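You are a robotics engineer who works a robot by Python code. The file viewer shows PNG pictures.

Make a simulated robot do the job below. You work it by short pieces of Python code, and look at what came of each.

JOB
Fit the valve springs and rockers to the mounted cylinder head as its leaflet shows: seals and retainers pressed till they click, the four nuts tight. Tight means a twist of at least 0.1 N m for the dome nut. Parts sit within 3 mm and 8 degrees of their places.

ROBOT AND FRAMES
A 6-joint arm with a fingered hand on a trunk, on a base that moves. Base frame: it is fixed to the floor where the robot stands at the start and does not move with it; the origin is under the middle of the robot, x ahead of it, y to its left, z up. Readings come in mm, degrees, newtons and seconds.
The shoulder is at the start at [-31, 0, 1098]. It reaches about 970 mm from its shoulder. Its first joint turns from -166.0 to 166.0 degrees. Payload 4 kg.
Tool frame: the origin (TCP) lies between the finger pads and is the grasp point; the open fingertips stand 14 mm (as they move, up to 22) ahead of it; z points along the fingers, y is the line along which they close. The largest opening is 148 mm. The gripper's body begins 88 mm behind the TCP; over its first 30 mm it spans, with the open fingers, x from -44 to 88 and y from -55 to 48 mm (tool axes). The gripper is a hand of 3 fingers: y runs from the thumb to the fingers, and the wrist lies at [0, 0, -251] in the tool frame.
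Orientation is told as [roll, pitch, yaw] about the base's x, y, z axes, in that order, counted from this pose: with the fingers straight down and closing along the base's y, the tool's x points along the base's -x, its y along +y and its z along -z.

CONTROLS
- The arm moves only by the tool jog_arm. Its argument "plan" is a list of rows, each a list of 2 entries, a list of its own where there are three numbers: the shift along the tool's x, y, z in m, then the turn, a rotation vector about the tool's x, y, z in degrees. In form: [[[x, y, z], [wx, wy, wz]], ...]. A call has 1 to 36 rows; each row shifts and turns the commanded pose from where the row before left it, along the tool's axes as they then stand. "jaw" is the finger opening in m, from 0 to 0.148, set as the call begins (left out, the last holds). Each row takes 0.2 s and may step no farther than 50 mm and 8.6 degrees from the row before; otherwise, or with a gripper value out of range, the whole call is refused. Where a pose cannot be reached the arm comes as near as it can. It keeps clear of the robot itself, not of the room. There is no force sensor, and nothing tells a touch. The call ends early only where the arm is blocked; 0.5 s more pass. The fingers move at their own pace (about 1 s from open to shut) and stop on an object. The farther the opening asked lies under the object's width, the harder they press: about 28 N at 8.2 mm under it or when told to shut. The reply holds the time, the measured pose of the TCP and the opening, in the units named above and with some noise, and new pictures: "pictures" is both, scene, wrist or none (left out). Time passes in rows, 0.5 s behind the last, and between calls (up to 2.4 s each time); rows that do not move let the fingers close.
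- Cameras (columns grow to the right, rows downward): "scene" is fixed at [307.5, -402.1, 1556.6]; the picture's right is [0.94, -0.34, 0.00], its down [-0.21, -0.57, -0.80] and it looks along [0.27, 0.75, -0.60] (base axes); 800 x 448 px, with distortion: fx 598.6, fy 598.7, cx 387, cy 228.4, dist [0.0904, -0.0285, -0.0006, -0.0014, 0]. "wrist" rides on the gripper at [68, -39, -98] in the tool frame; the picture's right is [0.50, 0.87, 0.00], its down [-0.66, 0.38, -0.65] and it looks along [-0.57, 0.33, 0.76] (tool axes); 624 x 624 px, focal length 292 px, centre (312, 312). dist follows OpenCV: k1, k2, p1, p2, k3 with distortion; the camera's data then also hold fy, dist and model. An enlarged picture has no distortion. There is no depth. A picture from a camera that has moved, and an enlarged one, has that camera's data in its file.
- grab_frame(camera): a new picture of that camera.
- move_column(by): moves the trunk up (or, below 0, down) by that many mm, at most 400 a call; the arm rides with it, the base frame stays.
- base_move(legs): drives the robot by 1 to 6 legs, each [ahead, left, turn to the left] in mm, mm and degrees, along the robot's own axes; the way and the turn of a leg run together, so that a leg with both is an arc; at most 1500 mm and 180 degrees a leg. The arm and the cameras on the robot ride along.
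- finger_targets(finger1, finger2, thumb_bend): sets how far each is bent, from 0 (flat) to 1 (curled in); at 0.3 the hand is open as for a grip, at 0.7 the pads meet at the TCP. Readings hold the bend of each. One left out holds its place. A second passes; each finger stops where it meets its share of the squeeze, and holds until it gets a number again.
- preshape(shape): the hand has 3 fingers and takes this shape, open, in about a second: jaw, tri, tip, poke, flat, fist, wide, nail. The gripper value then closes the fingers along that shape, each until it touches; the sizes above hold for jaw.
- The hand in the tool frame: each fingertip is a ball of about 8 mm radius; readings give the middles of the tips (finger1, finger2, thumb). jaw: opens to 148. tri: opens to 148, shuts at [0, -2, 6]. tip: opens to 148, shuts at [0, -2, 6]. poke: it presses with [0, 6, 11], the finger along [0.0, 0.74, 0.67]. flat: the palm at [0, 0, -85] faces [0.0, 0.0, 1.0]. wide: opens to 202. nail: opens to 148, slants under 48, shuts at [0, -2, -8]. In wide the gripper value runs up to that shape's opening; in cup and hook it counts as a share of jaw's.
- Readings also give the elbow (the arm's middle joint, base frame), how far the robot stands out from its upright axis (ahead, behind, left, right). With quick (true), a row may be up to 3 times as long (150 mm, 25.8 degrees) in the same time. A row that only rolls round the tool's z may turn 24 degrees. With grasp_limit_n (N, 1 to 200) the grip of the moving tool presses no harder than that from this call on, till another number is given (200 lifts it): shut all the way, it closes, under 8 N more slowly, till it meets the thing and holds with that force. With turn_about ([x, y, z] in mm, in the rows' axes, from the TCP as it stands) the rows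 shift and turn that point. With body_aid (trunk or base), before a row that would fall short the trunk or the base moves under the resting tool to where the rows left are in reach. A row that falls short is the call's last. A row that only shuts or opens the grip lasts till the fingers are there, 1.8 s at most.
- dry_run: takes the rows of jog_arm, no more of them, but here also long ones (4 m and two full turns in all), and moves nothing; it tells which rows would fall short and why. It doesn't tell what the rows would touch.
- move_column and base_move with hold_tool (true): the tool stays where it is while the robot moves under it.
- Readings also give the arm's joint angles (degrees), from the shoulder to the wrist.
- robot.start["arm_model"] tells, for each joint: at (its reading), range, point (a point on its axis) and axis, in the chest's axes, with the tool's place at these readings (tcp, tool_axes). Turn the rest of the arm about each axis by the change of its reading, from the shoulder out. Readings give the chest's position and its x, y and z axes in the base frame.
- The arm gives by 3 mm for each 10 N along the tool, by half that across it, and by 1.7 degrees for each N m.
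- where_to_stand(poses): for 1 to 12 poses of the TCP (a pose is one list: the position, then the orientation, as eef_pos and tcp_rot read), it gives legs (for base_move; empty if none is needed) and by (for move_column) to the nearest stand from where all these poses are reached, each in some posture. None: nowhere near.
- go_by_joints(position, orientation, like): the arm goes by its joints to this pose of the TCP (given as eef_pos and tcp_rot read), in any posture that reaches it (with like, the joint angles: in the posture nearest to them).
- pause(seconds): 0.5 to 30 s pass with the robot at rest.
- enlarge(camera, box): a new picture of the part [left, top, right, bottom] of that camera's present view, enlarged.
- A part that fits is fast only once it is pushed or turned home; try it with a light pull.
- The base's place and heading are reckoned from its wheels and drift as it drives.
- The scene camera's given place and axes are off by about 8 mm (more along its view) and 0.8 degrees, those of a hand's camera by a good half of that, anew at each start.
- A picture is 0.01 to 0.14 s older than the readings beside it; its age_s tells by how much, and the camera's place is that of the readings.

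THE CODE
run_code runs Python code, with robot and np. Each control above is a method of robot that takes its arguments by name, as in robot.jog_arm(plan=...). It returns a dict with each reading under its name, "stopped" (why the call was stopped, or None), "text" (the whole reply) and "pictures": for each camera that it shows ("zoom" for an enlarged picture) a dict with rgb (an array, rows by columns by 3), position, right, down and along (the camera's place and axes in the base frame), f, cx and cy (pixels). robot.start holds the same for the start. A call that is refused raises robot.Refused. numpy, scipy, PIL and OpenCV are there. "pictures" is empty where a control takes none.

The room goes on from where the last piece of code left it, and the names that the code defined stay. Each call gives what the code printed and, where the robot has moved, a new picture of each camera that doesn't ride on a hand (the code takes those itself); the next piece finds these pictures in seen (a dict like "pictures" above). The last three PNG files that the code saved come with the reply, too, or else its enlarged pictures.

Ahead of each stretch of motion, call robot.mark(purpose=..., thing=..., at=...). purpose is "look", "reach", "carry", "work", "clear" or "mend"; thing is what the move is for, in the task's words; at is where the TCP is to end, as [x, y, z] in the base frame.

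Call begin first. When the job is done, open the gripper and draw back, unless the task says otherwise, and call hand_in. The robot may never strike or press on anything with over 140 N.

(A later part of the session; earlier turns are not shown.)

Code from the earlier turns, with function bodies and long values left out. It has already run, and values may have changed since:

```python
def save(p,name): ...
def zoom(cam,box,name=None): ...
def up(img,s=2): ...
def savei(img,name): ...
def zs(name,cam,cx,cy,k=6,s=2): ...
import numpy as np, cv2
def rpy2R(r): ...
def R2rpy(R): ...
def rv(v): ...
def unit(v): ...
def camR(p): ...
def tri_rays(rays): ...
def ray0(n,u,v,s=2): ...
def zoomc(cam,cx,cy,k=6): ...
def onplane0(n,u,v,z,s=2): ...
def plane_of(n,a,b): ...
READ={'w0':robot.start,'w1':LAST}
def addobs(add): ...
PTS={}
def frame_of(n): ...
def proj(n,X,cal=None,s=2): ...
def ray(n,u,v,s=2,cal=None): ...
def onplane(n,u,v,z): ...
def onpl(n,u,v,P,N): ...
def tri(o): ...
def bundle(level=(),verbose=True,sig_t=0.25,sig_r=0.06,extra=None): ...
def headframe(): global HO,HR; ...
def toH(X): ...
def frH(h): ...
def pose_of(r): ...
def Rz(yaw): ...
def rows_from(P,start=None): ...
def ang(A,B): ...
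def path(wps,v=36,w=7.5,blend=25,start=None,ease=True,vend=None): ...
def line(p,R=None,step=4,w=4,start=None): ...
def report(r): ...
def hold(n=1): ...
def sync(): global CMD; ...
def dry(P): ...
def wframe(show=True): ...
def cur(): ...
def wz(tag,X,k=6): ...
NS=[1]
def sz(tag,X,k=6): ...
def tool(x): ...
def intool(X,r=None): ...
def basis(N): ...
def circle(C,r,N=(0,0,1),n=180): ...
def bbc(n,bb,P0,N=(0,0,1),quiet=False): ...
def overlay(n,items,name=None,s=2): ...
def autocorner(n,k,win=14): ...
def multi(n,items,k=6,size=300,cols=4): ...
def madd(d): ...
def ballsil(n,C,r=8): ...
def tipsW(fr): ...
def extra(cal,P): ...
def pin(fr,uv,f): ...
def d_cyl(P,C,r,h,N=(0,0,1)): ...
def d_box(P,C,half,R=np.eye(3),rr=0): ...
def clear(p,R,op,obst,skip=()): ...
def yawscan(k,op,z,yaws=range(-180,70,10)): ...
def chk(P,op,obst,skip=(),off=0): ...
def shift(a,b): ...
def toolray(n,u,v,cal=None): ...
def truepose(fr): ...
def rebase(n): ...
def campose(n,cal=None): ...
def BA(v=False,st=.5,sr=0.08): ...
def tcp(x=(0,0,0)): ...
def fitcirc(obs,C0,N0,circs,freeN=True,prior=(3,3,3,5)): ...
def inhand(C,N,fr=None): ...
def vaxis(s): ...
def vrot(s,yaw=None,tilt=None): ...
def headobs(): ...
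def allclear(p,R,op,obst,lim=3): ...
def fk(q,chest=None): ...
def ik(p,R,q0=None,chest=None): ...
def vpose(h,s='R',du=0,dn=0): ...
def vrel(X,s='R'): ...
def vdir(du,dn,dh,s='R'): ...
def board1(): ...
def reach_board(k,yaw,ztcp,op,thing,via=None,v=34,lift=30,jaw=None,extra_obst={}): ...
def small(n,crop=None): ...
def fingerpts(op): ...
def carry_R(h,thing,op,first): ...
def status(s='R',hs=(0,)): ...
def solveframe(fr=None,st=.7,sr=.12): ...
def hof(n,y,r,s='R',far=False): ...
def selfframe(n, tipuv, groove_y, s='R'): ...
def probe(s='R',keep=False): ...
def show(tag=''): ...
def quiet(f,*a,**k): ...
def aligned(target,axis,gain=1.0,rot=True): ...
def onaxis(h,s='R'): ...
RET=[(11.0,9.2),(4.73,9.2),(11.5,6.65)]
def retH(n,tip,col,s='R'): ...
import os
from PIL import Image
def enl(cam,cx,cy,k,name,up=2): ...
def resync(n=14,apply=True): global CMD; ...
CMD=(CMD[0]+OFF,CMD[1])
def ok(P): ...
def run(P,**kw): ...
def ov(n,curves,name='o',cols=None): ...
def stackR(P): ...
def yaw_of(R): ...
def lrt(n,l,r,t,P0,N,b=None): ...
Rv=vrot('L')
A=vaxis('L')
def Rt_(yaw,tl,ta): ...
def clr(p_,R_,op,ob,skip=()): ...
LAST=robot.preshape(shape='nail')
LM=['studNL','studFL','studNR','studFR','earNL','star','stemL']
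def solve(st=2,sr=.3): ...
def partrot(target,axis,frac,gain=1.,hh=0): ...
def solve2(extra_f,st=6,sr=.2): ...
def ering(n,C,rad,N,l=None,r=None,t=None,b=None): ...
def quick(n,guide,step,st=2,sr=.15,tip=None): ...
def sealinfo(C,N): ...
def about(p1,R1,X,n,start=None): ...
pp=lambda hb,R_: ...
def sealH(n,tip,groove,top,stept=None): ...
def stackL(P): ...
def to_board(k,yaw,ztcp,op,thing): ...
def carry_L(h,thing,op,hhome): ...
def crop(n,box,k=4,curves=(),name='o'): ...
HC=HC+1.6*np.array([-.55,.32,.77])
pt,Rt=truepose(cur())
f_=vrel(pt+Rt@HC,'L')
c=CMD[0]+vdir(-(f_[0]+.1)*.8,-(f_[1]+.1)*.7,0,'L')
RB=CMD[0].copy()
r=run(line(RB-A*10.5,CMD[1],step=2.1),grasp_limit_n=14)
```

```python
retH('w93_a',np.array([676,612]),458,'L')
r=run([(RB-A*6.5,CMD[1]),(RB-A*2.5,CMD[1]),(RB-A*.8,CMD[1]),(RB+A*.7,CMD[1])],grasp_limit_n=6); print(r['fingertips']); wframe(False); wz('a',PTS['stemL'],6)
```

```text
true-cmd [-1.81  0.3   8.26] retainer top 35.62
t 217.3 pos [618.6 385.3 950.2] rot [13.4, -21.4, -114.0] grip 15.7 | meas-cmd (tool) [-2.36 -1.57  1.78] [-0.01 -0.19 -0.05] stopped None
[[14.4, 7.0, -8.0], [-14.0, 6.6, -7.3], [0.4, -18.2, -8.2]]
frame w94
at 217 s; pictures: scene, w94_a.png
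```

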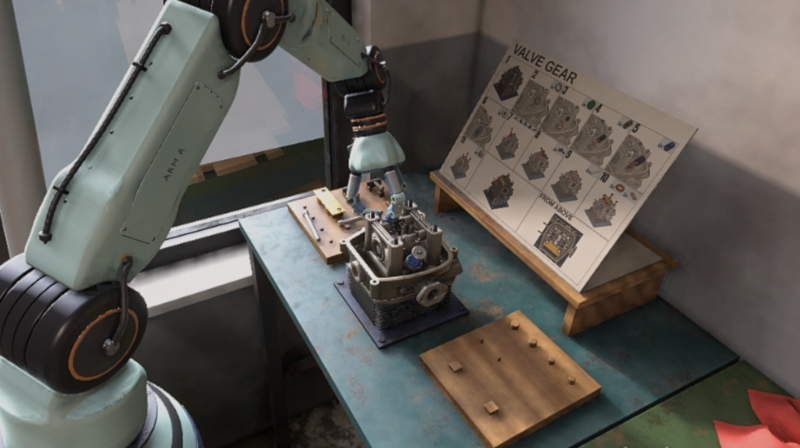

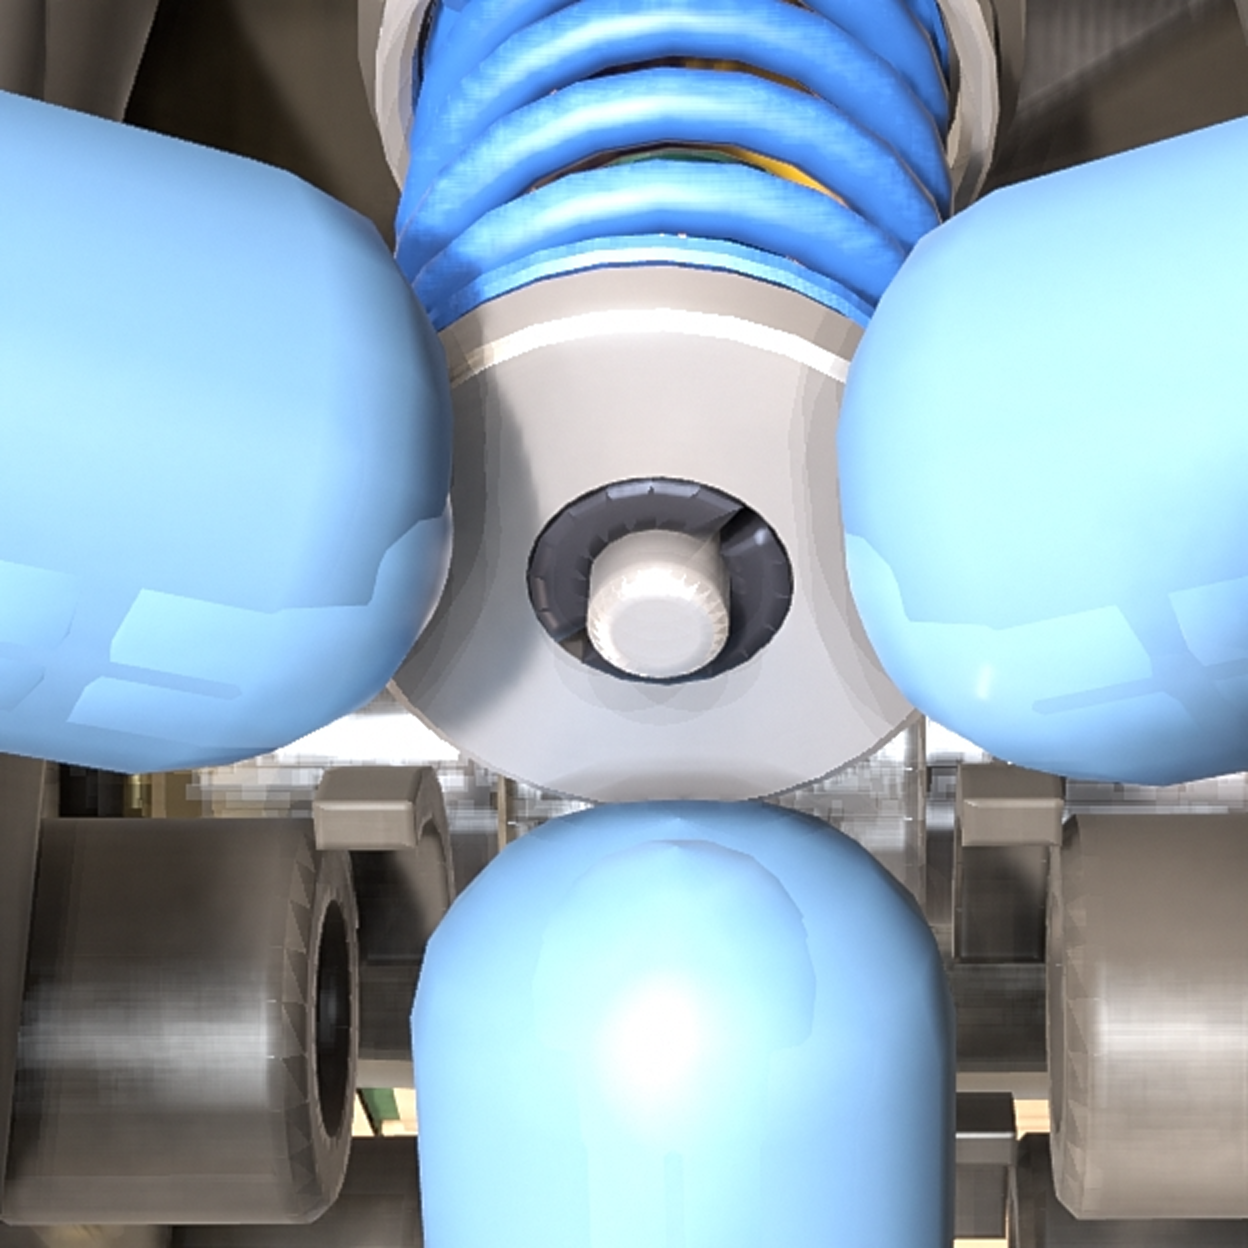

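```python
retH('w94_a',np.array([657,632]),477,'L')
sz('b2',np.array([620,600,830.]),4.5)
```

```text
true-cmd [-1.19  0.3  -0.8 ] retainer top 35.46
s24_b2
at 217 s; pictures: s24_b2.png
```

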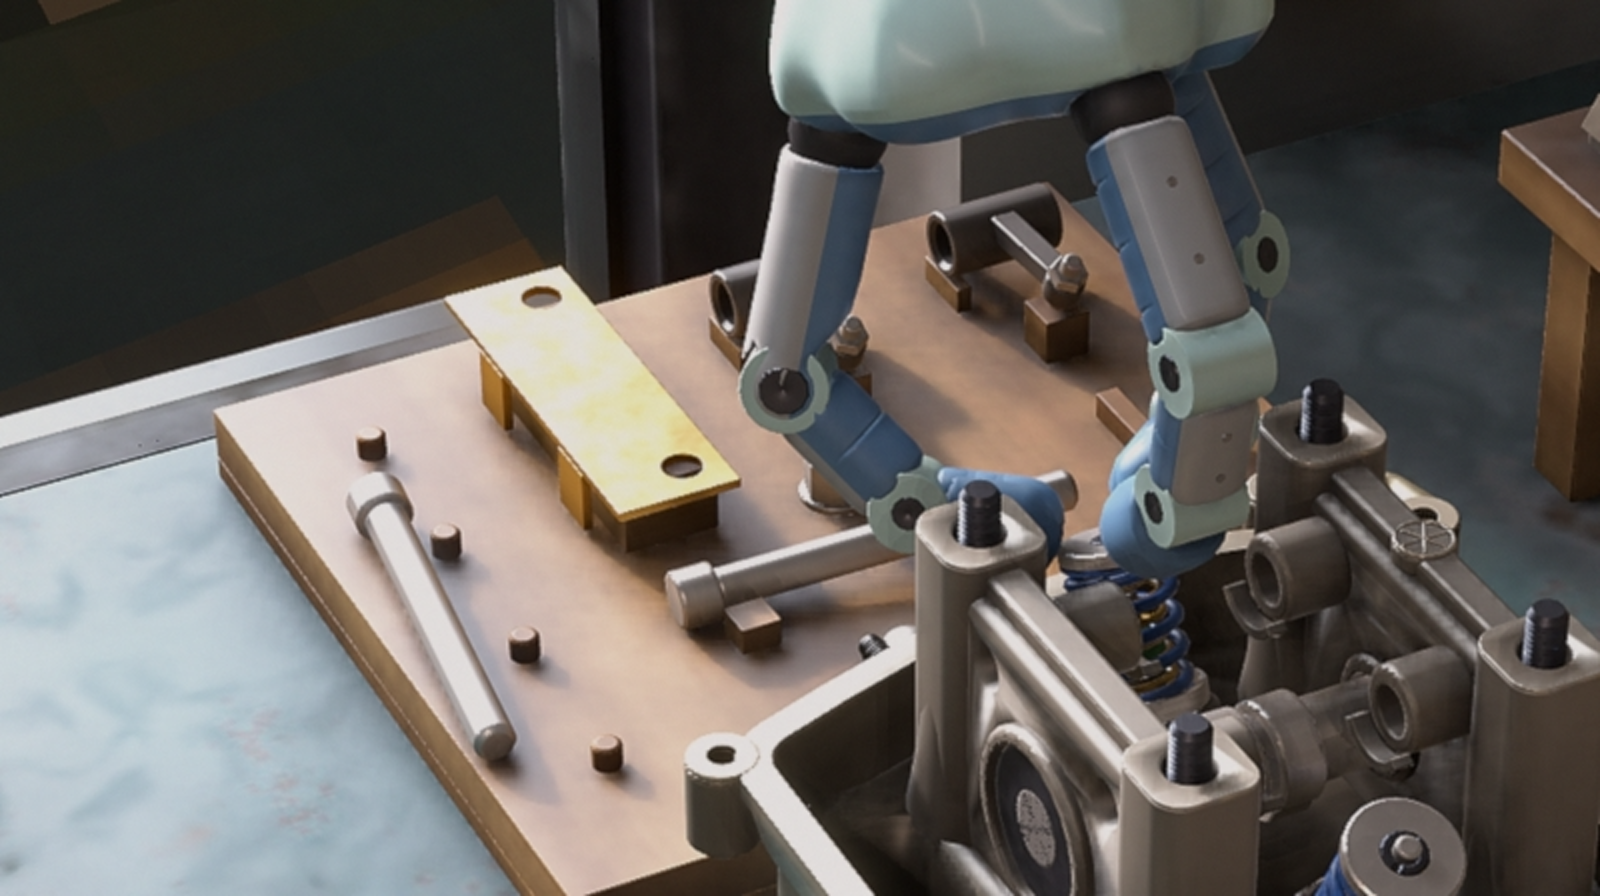

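View /workdir/runs/start0/s1_b2.png

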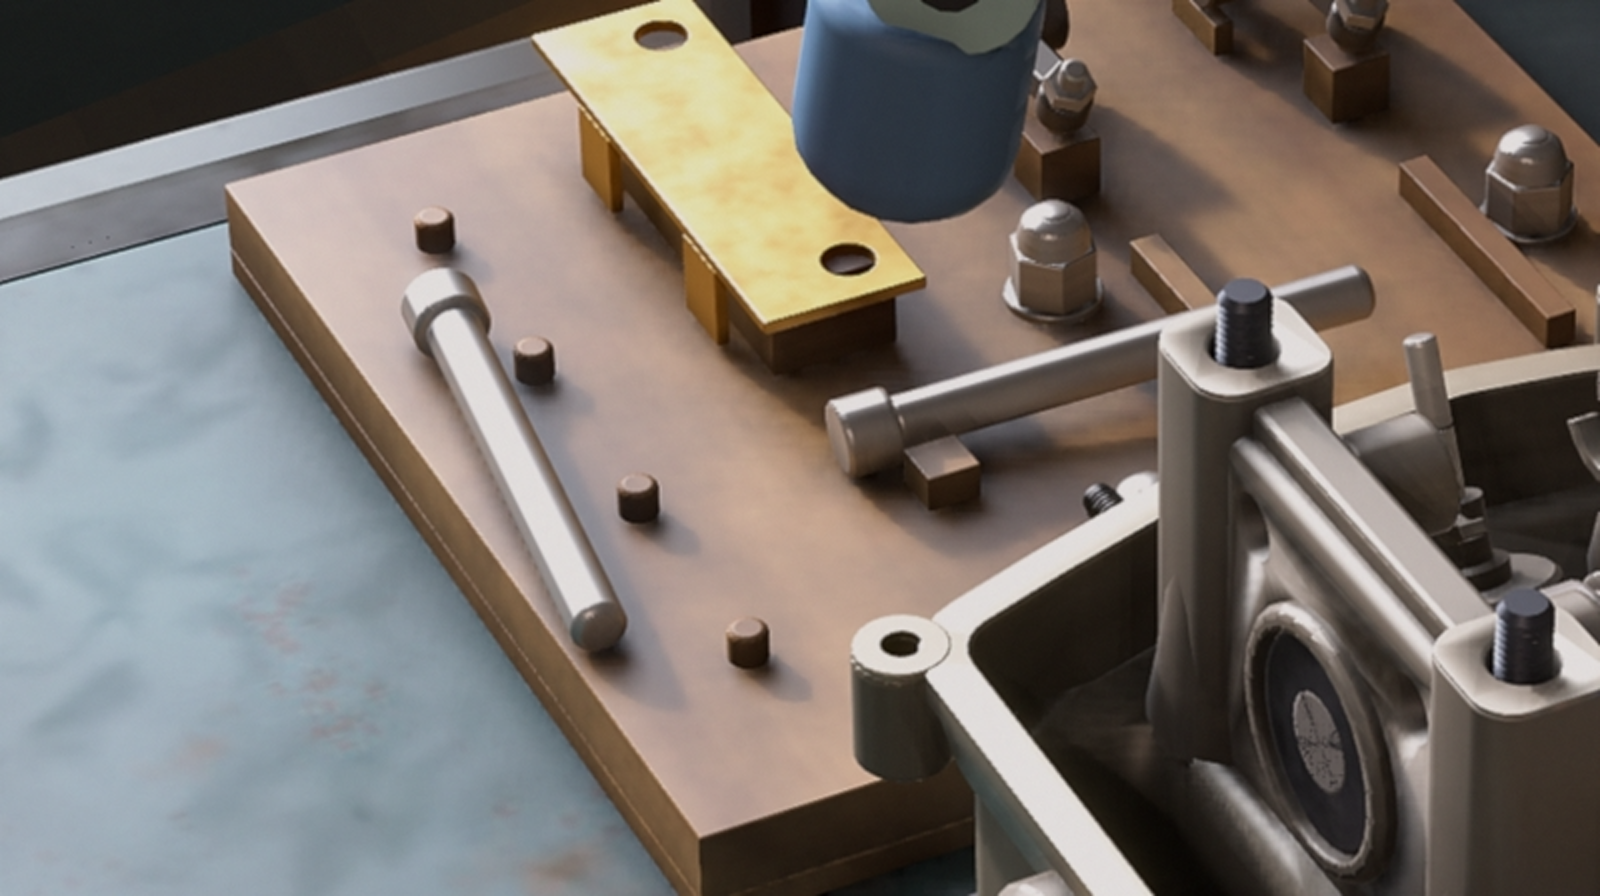

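View /workdir/runs/start0/w0_b2.png

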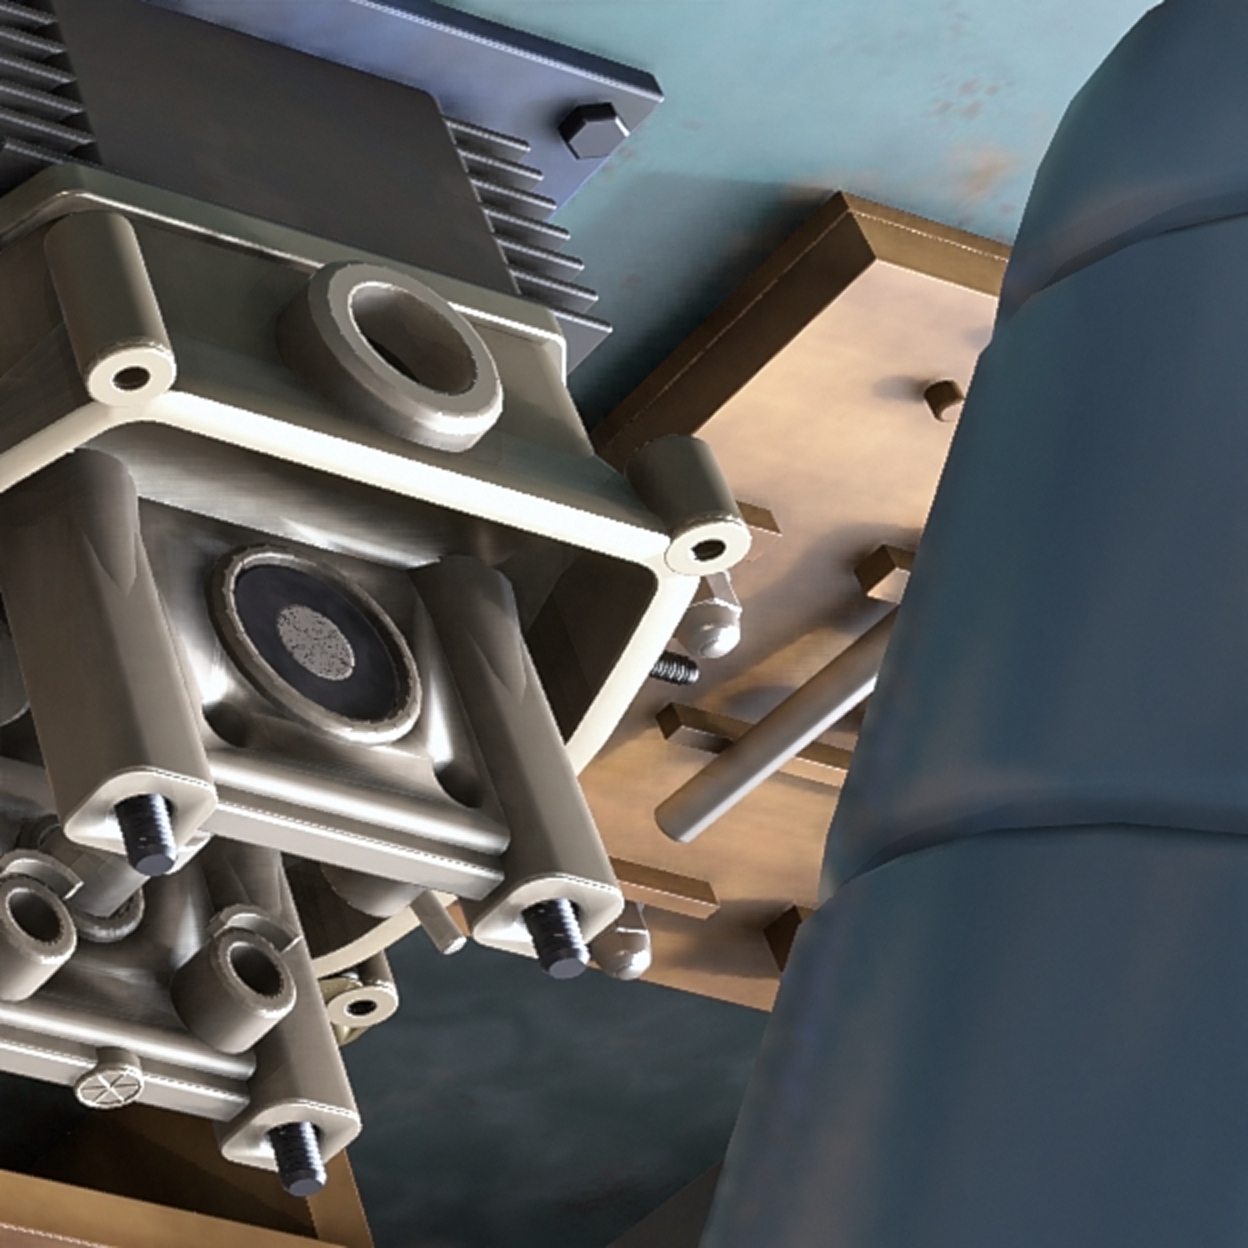

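View /workdir/runs/start0/w1_head.png

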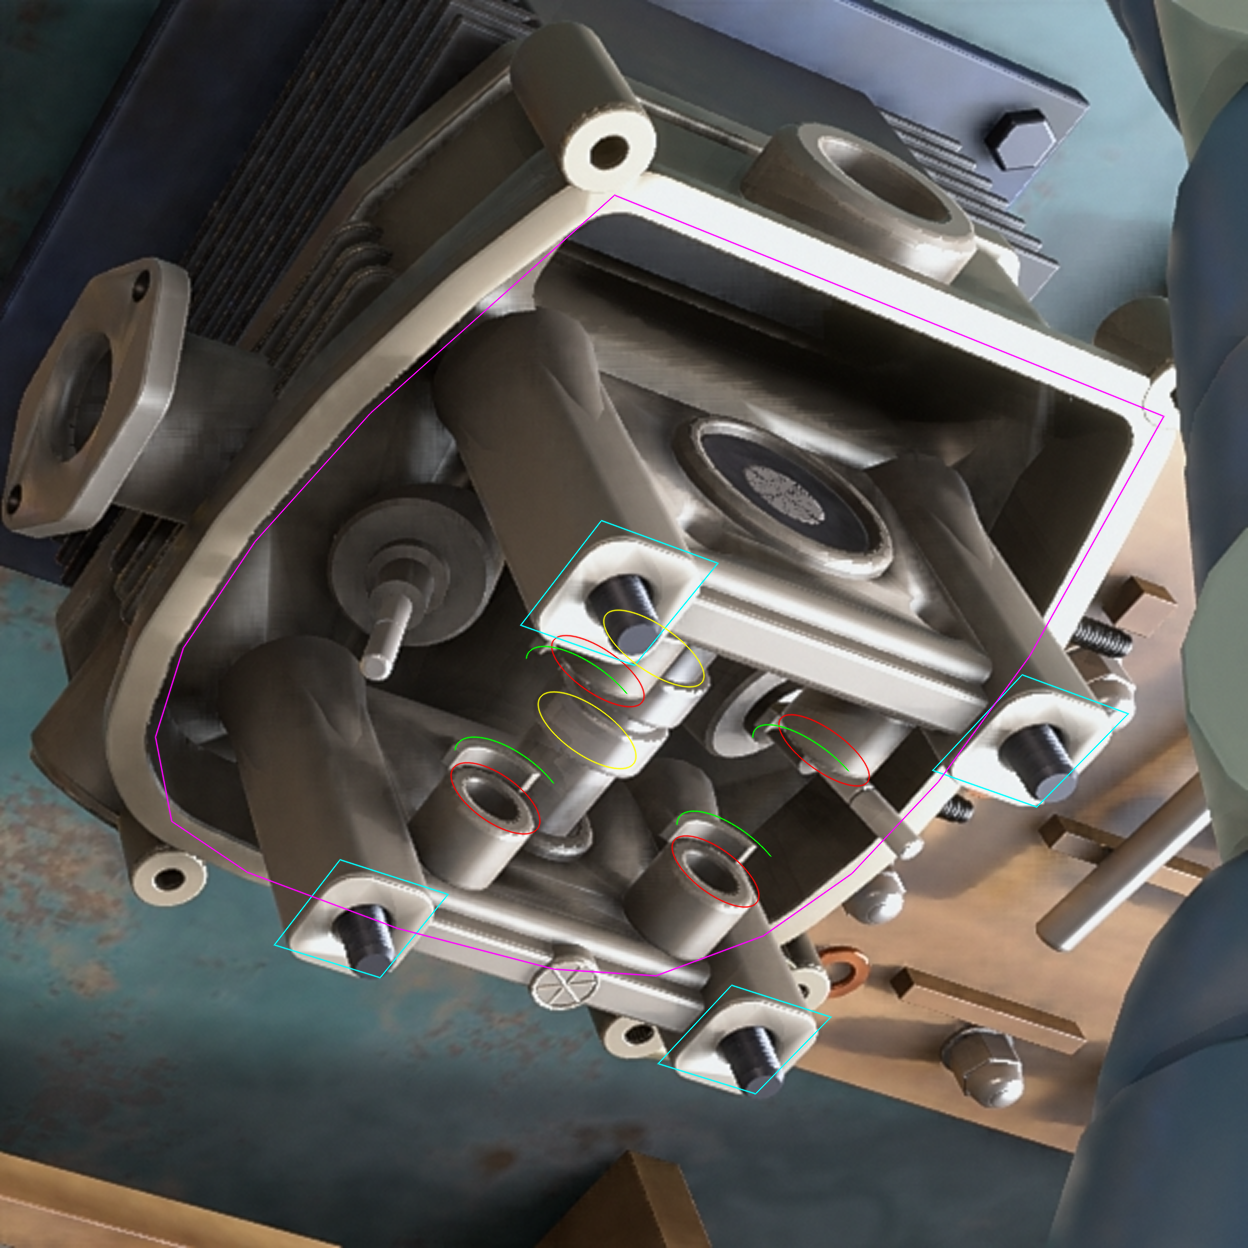

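```python
robot.mark(purpose='clear',thing='retainer',at=(RB+A*45).tolist())
P=[(RB-A*.5,CMD[1])]*2; P+=path([(RB+A*12,CMD[1]),(RB+A*45,Rv)],v=20,start=P[-1],blend=8)
r=run(P,jaw=0.032); wframe(False); wz('a',onaxis(25,'L'),5)
sz('r',np.array([670,640,835.]),6)
for k in ['w3','w10','w12','w47','w48','w53']: print(k,READ[k]['grip_width'],READ[k]['bend'],READ[k]['fingertips'])
print(LAST['text'])
```

```text
t 218.9 pos [616.2 404.6 991.8] rot [13.3, -21.3, -114.1] grip 30.7 | meas-cmd (tool) [-1.95 -1.26  0.17] [-0.27 -0.01  0.06] stopped None
frame w95
s25_r
w3 35.5 [0.61, 0.6, 0.61] [[22.5, 13.2, 5.6], [-22.3, 13.1, 6.0], [0.7, -25.4, 5.6]]
w10 22.6 [0.63, 0.63, 0.64] [[17.3, 9.6, 6.3], [-18.1, 10.8, 6.3], [0.2, -20.0, 6.1]]
w12 0.2 [0.7, 0.7, 0.7] [[4.9, 2.6, 6.3], [-6.0, 2.5, 6.0], [-0.1, -6.2, 6.6]]
w47 38.9 [0.62, 0.62, 0.59] [[21.6, 11.3, 5.4], [-20.2, 11.7, 5.1], [0.2, -26.6, 5.4]]
w48 17.8 [0.67, 0.67, 0.66] [[12.9, 6.5, 5.1], [-12.9, 6.5, 4.6], [0.1, -12.5, 3.9]]
w53 23.6 [0.64, 0.63, 0.64] [[18.6, 9.3, 6.5], [-18.3, 9.8, 6.3], [-0.4, -19.8, 5.2]]
time_s: 218.9
eef_pos: [616.2, 404.6, 991.8]
tcp_rot: [13.3, -21.3, -114.1]
grip_width: 30.7
shape: nail
bend: [0.66, 0.66, 0.55]
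fingertips: [[21.3, 12.1, -7.6], [-21.6, 12.4, -8.1], [-0.1, -23.6, -7.8]]
joint angles: [-42.1, 31.9, 0.0, 83.0, -27.6, 75.1, 75.3]
elbow: [376.2, 287.4, 1366.8]
joints allow a turn about the tool's z of: [90.0, -240.0]
trunk travel left (down, up): [-250.0, 67.0]
robot x, y, heading: [194.4, 128.7, 0.2]
stands out: [488.0, 293.0, 441.0, 260.0]
chest position: [132.8, 131.9, 1103.8]
chest axes: [[0.988, 0.0039, -0.1542], [-0.0039, 1.0, 0.0], [0.1542, 0.0006, 0.988]]
at 219 s; pictures: scene, w95_a.png, s25_r.png
```

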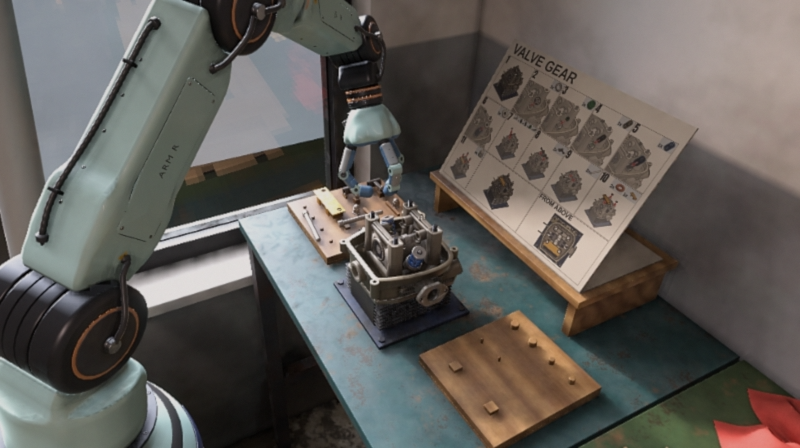

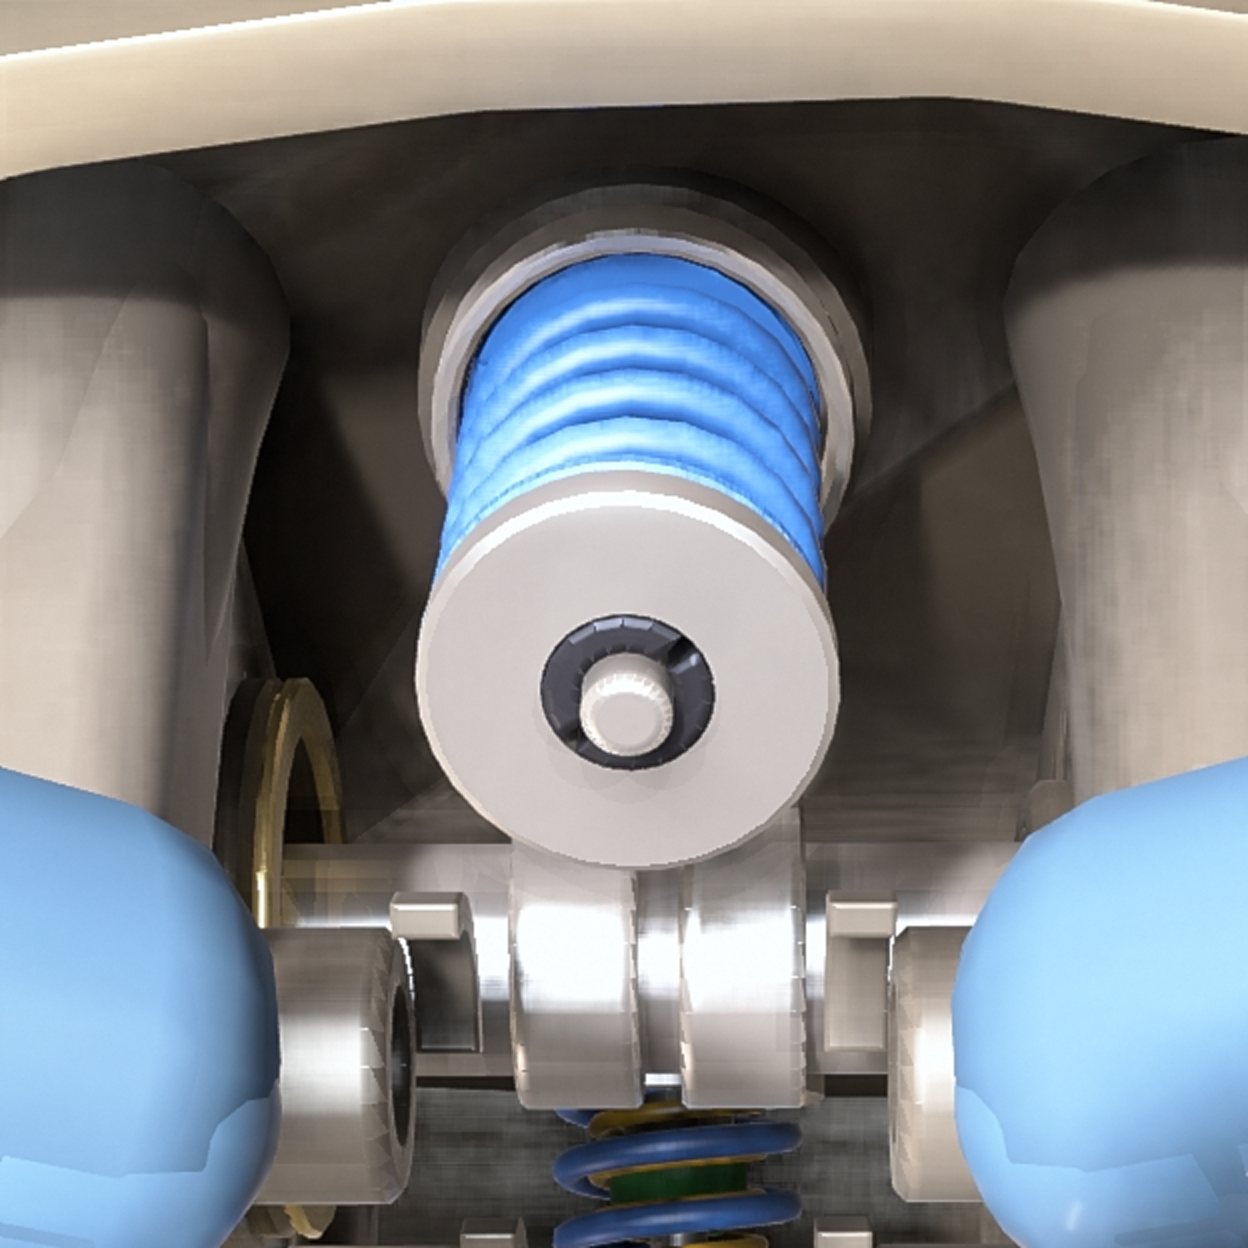

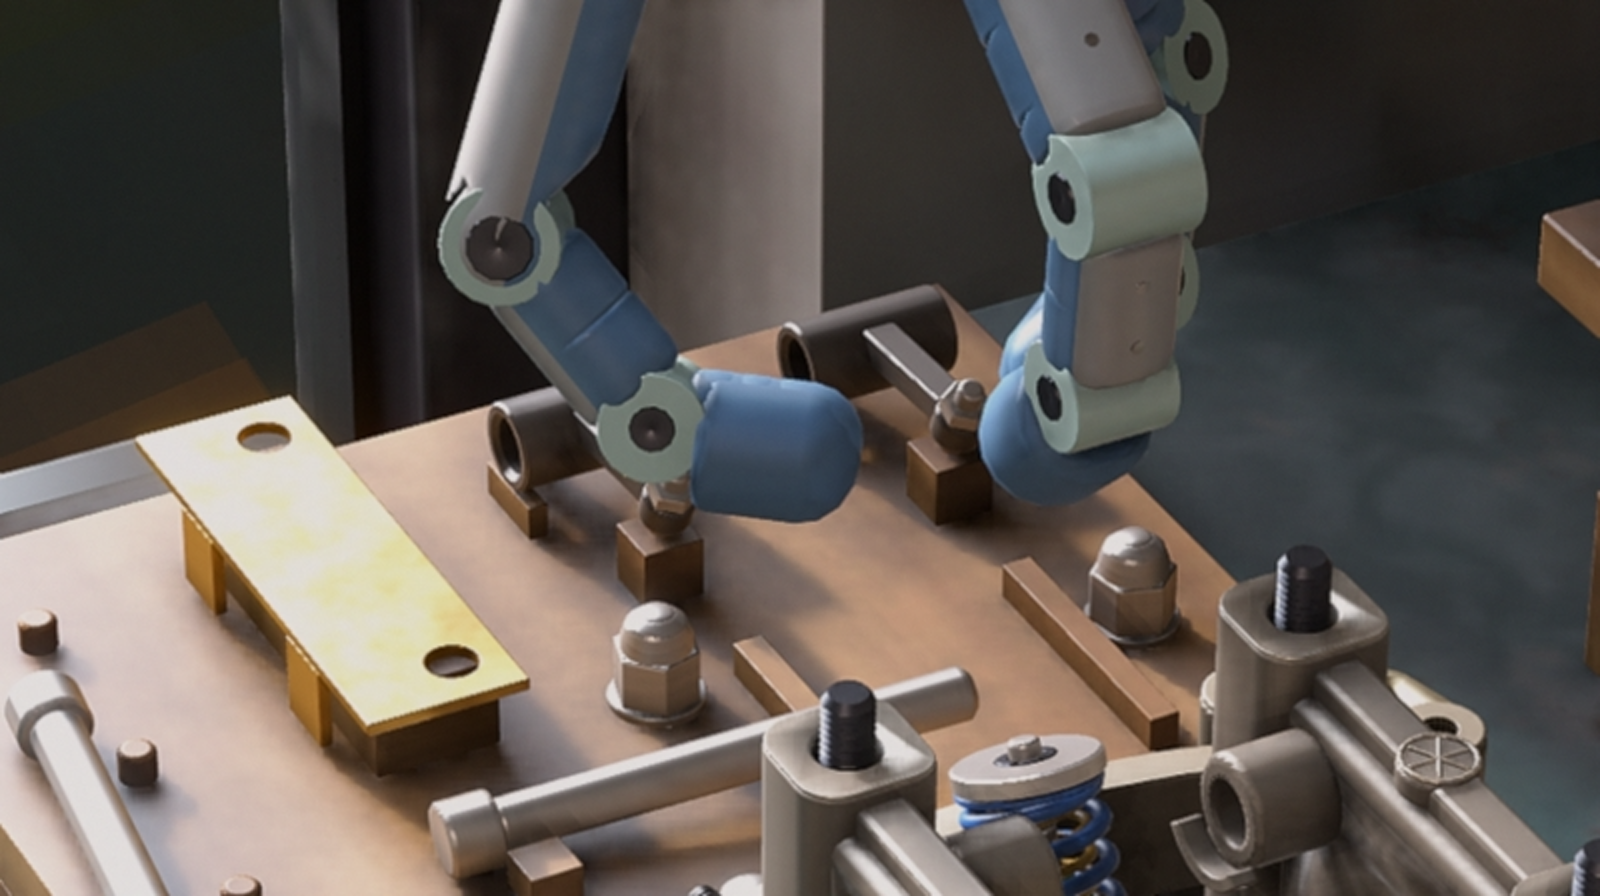

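View /workdir/runs/start0/l2.png

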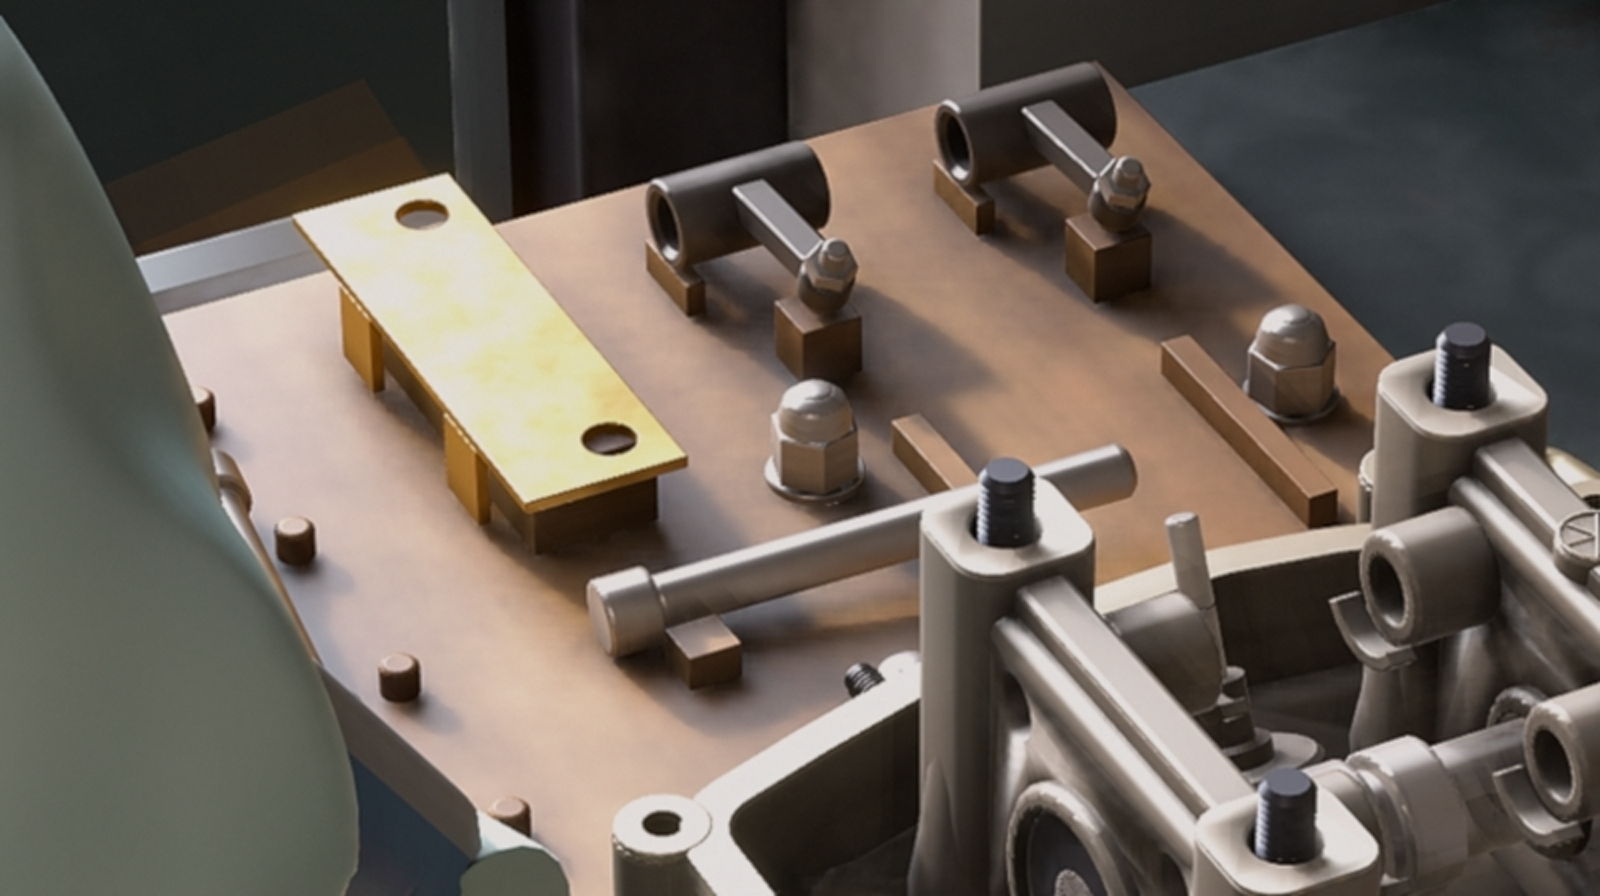

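View /workdir/runs/start0/leaf.png

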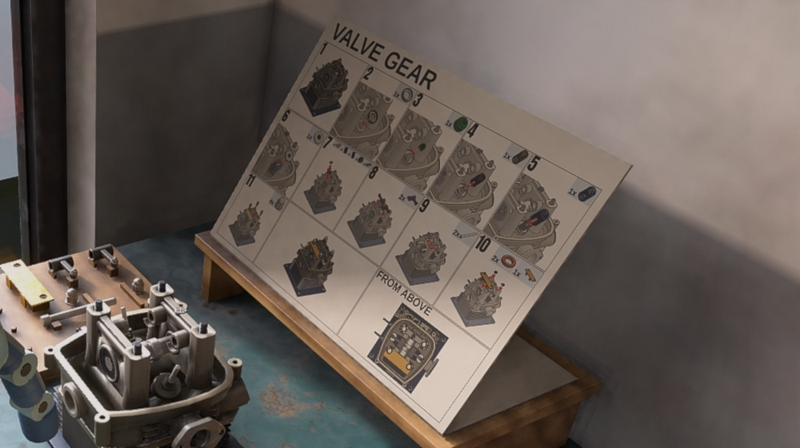

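View /workdir/runs/start0/s25_r.png

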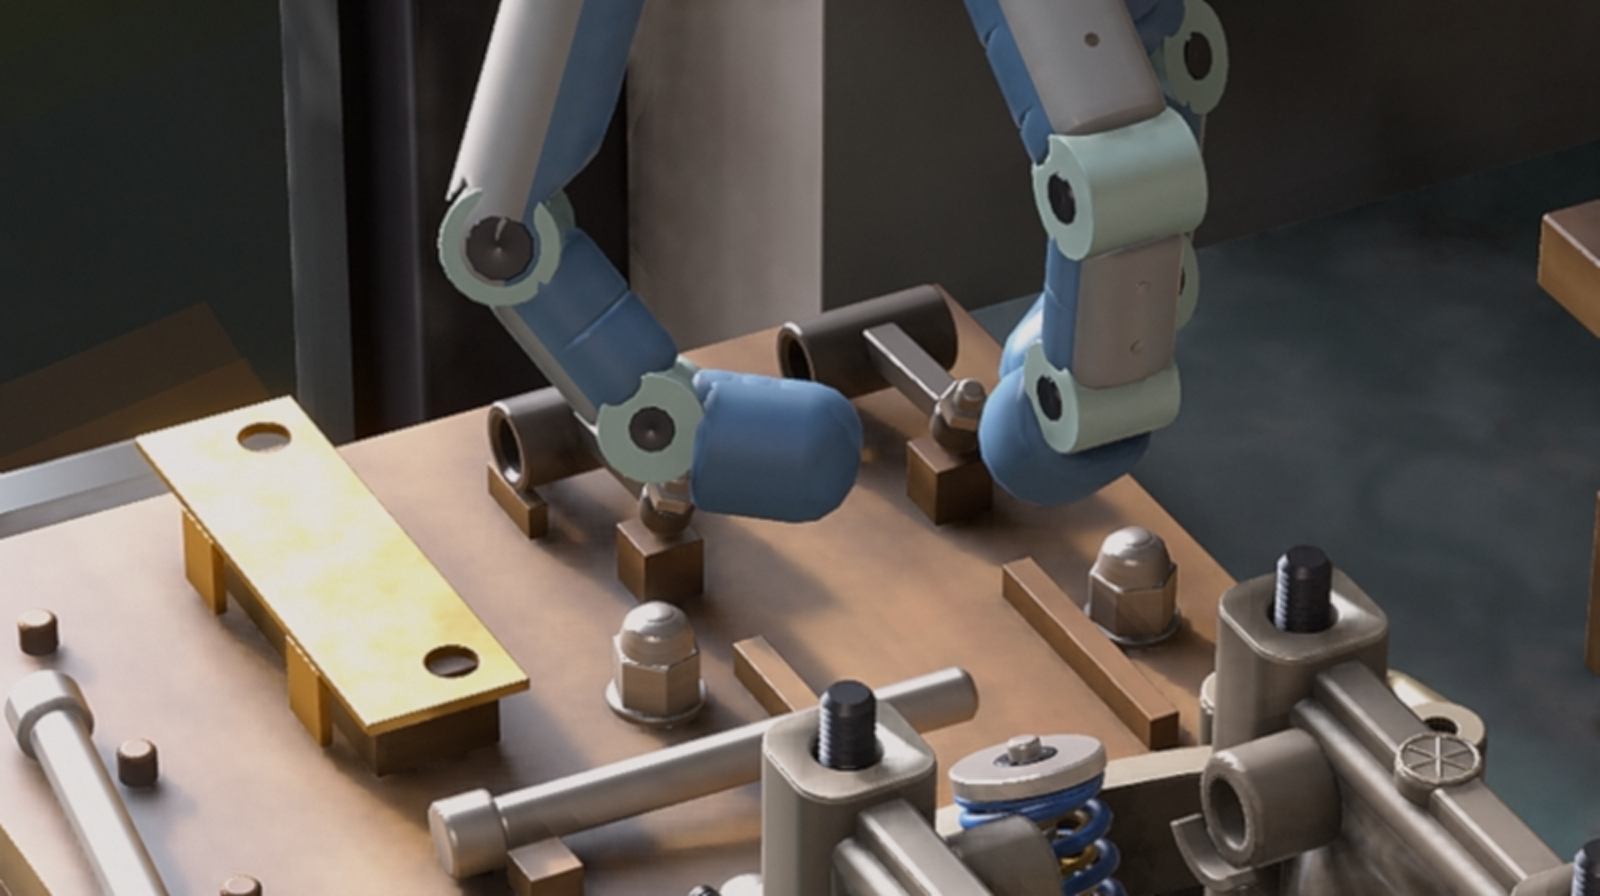

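```python
import os
p=robot.grab_frame(camera='scene')['pictures']['scene']
im=Image.fromarray(np.asarray(p['rgb'])); im=im.resize((1600,896),Image.LANCZOS); im.save('tmp_s.png')
wframe()
```

```text
frame w96
at 219 s; pictures: tmp_s.png, w96.png
```

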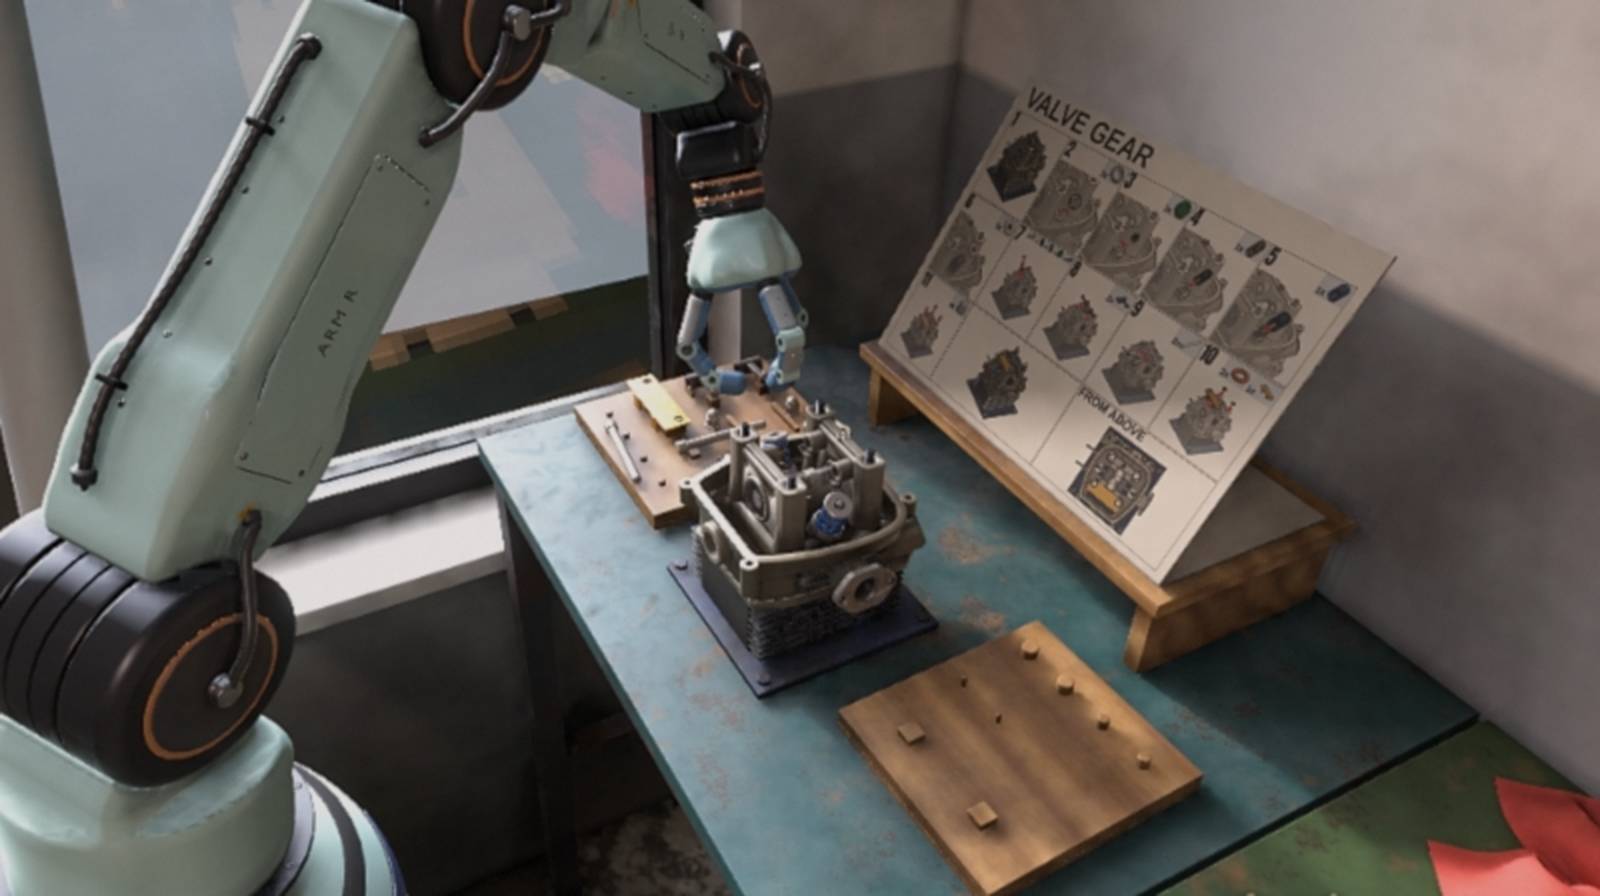

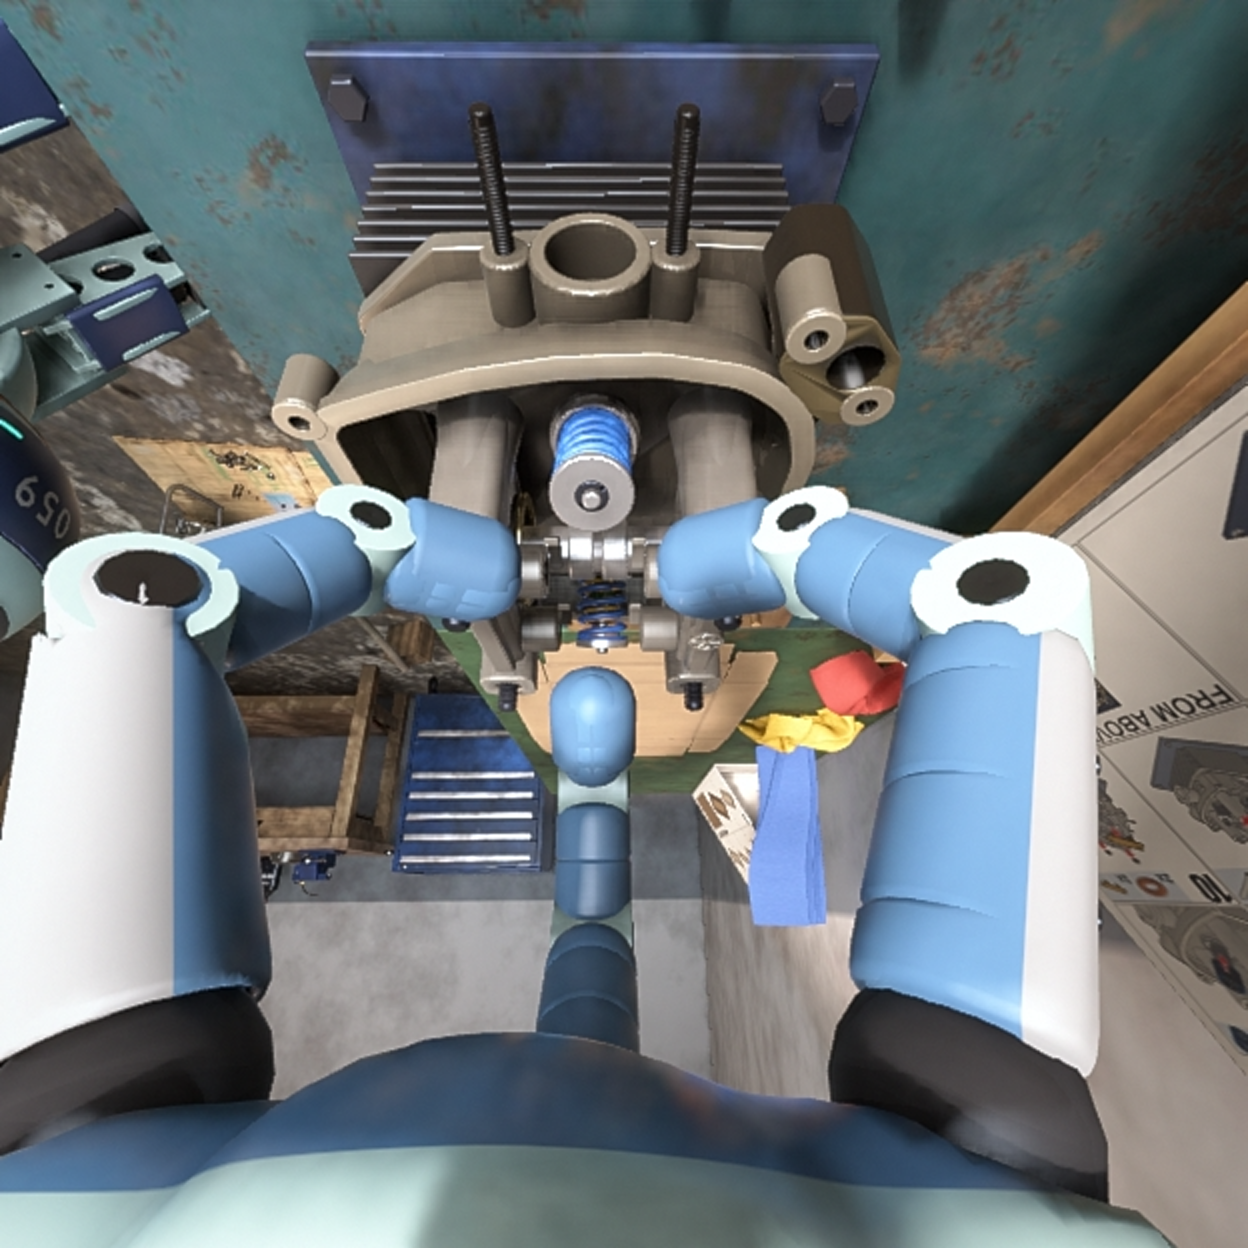

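```python
enl('scene',558,238,6,'l1'); enl('scene',545,160,6,'l3'); enl('scene',590,195,6,'tmp1')
```

```text
at 219 s; pictures: l1.png, l3.png, tmp1.png
```

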